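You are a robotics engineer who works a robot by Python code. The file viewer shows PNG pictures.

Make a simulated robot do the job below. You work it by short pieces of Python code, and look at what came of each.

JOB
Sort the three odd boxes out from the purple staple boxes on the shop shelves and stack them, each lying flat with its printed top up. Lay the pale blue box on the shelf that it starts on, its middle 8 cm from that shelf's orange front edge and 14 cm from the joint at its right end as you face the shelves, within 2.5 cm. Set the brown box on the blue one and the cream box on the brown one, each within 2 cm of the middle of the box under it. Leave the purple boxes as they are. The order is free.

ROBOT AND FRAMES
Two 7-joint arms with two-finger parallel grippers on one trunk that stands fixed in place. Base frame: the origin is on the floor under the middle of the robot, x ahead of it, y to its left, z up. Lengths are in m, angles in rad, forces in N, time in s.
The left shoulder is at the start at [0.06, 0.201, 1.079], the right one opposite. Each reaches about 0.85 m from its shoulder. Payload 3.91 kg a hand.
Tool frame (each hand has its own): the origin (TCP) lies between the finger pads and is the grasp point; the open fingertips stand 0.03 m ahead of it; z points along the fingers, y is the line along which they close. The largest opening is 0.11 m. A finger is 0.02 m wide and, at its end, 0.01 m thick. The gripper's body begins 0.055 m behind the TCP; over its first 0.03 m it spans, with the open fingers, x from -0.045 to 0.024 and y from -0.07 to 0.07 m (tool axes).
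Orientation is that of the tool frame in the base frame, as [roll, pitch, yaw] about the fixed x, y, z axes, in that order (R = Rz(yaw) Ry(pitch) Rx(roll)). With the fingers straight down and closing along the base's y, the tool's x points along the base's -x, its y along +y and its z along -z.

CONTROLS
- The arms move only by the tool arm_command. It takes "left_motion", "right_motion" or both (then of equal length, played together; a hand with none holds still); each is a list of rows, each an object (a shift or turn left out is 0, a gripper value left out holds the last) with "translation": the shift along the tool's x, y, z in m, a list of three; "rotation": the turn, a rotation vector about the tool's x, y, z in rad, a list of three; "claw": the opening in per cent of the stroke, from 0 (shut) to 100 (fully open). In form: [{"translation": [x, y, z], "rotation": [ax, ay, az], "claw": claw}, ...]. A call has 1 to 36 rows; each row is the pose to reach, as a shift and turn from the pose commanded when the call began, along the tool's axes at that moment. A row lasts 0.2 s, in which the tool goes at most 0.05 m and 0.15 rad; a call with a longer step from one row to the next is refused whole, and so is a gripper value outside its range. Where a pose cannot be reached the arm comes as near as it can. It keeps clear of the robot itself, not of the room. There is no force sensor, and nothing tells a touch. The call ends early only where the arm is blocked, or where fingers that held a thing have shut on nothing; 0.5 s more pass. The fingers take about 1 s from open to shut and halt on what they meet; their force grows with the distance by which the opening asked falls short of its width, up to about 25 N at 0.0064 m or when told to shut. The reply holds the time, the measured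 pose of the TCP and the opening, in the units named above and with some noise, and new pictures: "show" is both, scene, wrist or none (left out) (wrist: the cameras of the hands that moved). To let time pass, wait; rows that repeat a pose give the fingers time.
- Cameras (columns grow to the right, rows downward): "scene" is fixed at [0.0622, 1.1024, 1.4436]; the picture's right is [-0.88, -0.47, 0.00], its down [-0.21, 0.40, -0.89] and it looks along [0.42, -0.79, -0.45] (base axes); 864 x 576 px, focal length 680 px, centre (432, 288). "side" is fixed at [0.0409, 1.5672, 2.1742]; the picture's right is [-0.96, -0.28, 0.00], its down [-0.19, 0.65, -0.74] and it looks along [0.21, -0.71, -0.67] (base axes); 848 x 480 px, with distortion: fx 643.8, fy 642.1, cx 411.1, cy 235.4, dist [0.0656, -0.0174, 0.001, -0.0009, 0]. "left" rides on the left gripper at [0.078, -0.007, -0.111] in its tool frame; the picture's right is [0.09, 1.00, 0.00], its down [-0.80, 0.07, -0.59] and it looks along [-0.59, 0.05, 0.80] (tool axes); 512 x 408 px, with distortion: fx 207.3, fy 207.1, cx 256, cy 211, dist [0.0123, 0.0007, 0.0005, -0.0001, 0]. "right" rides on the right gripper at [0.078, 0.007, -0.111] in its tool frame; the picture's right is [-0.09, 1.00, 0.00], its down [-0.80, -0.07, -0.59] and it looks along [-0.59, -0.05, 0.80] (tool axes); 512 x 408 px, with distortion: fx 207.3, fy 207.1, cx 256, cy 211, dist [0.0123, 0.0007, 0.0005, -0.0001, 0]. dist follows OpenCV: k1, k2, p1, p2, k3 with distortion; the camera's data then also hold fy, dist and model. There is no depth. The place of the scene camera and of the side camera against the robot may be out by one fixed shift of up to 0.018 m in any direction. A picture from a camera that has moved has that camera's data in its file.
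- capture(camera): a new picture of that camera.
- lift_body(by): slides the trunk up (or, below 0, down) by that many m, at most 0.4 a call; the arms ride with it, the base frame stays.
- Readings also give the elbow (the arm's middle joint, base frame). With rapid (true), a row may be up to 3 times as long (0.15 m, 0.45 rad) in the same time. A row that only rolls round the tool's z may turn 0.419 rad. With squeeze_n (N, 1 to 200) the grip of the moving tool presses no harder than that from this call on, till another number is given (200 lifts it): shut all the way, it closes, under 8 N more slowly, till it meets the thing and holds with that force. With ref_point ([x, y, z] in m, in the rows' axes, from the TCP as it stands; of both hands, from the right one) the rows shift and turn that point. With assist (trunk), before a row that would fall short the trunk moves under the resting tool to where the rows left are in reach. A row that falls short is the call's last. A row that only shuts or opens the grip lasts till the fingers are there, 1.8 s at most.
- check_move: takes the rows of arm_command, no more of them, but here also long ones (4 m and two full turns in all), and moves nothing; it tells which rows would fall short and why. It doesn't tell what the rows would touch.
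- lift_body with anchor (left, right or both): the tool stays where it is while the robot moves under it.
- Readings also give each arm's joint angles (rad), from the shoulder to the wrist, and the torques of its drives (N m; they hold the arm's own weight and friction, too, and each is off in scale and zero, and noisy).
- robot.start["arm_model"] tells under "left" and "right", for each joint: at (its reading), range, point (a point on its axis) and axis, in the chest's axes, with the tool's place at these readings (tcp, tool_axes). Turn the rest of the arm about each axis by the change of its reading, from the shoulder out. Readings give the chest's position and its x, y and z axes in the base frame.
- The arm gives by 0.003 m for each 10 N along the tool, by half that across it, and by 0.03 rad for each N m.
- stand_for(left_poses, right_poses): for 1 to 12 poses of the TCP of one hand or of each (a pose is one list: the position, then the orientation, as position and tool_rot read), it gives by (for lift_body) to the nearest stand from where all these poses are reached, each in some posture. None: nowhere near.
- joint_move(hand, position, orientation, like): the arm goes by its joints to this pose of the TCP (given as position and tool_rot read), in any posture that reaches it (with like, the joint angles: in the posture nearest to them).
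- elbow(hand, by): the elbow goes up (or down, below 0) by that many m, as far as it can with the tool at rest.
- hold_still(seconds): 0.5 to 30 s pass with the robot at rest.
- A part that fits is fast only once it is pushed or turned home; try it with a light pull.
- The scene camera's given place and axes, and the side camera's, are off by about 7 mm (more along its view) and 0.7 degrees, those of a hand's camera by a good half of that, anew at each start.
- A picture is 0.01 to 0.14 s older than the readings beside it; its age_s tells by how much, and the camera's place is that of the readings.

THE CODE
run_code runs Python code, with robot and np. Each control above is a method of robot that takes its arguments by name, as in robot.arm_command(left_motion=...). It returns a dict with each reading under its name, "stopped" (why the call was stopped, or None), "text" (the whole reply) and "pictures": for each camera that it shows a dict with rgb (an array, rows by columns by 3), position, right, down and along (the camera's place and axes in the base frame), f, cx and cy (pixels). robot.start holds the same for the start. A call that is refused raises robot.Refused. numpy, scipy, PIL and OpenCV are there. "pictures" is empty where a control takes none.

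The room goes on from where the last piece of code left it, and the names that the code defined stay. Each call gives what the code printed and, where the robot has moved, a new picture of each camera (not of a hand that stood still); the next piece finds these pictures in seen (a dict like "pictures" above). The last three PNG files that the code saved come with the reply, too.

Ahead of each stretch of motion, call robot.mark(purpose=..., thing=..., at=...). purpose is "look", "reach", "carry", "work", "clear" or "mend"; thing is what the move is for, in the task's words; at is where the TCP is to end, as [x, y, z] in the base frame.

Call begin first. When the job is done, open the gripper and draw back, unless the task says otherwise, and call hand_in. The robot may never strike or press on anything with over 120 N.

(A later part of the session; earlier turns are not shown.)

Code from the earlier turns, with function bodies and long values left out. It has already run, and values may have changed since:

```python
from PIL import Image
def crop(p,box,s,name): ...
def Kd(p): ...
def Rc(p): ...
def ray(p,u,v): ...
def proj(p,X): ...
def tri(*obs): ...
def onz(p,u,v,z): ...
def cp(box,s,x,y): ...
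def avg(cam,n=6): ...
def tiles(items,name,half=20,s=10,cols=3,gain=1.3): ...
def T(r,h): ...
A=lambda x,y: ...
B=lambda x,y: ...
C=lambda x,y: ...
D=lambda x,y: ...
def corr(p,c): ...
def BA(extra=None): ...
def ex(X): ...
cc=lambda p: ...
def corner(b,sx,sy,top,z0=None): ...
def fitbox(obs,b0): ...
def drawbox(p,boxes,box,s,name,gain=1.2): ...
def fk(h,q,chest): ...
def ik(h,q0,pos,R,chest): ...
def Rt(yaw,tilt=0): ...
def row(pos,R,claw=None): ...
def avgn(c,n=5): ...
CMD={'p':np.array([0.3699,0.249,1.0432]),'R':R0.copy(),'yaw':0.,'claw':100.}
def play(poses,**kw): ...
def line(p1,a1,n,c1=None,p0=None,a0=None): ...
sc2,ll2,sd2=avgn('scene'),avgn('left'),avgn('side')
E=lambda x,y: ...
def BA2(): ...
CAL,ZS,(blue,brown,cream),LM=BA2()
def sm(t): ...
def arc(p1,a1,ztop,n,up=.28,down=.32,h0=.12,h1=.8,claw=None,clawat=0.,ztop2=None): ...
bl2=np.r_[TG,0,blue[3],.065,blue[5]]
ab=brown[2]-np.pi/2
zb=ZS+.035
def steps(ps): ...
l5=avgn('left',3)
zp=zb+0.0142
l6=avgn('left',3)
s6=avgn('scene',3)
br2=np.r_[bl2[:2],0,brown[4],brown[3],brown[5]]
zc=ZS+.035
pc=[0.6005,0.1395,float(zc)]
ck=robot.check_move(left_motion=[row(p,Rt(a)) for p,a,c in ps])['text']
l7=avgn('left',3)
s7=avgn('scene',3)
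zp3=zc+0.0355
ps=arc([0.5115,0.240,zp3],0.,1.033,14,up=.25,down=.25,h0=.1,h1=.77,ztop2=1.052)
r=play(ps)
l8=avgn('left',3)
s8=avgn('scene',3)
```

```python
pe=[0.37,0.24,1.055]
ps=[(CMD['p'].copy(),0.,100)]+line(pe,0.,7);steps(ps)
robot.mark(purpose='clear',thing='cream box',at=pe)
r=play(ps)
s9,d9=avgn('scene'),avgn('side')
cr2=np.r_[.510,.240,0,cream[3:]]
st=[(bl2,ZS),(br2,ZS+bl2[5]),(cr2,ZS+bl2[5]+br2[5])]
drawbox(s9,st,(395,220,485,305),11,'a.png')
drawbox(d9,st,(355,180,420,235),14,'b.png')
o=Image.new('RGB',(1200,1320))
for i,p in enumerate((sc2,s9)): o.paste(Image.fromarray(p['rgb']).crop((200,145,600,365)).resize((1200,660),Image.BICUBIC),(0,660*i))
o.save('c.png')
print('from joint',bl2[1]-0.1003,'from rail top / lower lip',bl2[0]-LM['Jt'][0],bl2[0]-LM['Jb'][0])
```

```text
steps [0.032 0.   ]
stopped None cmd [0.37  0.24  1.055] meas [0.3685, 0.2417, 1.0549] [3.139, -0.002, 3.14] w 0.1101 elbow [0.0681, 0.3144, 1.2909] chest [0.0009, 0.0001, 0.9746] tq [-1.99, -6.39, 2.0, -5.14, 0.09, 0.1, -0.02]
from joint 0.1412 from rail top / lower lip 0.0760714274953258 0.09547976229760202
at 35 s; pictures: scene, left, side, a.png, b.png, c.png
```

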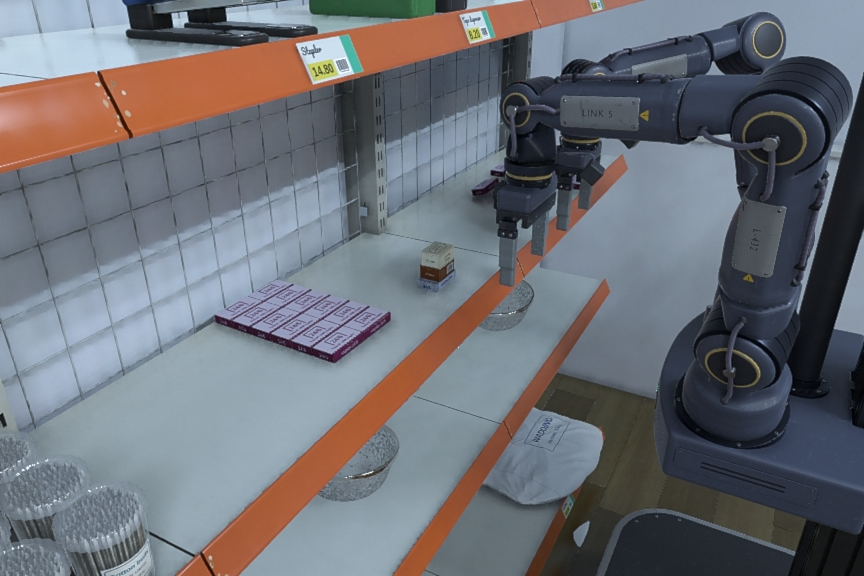

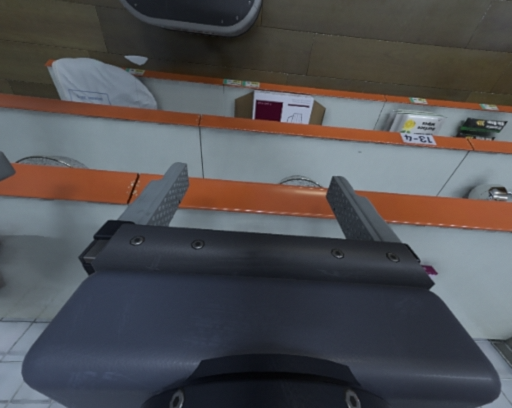

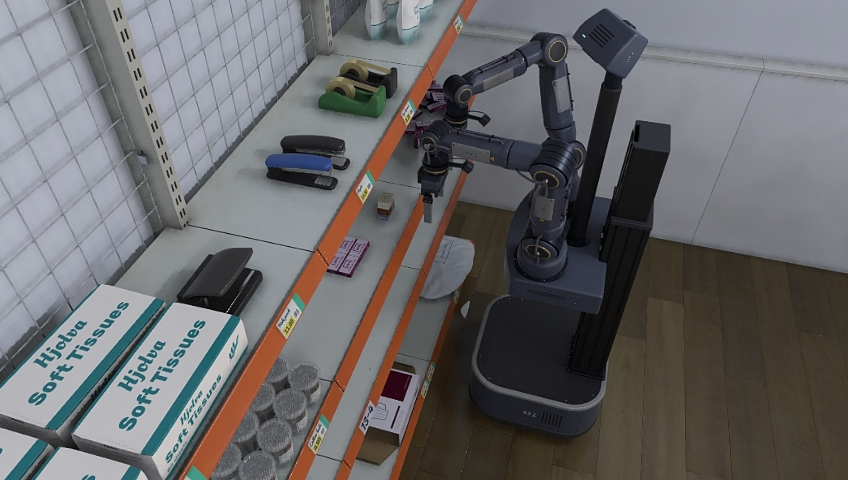

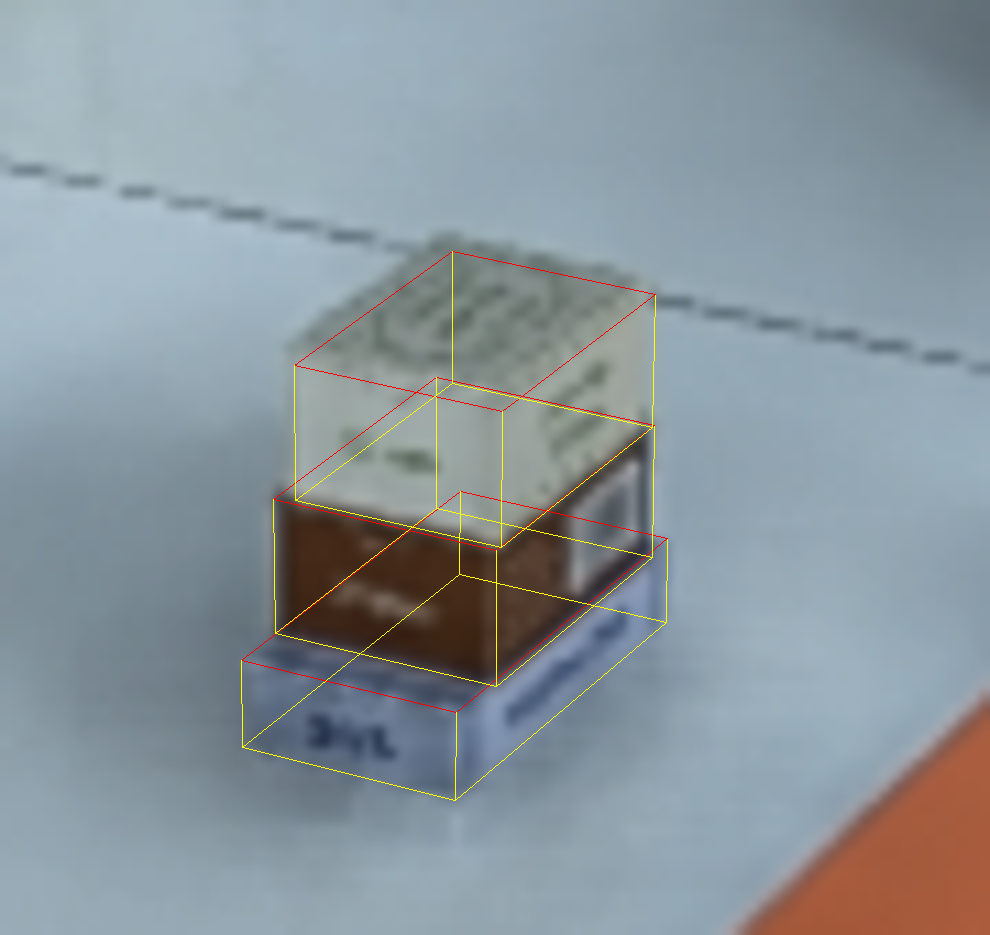

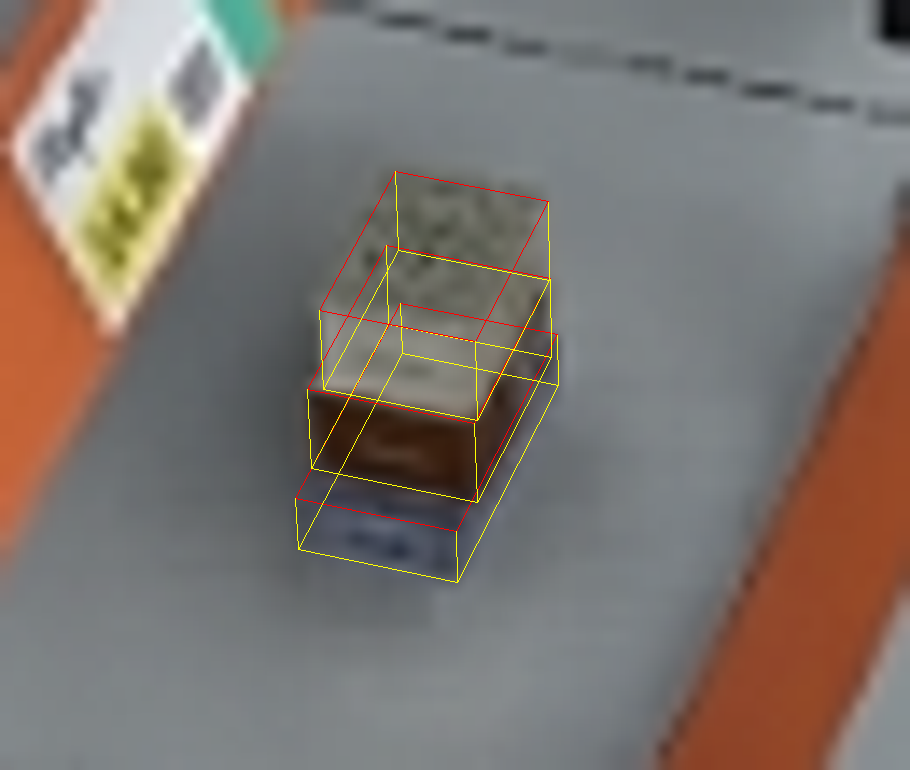

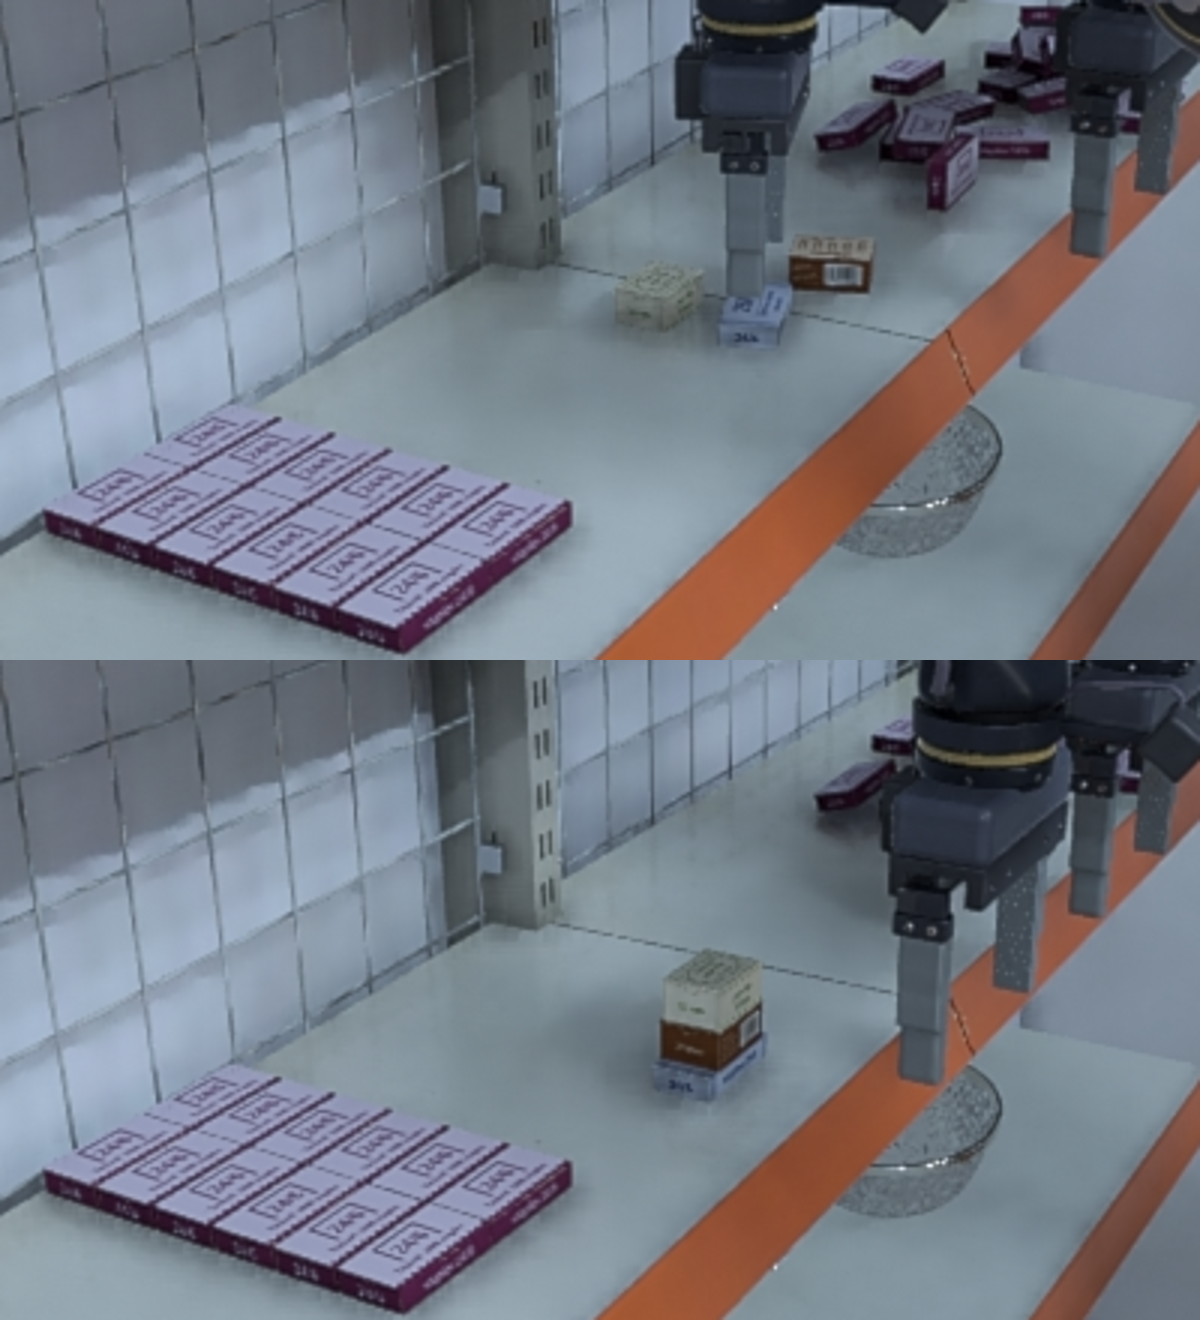

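Request:
hand_in()

```text
Handed in.
```

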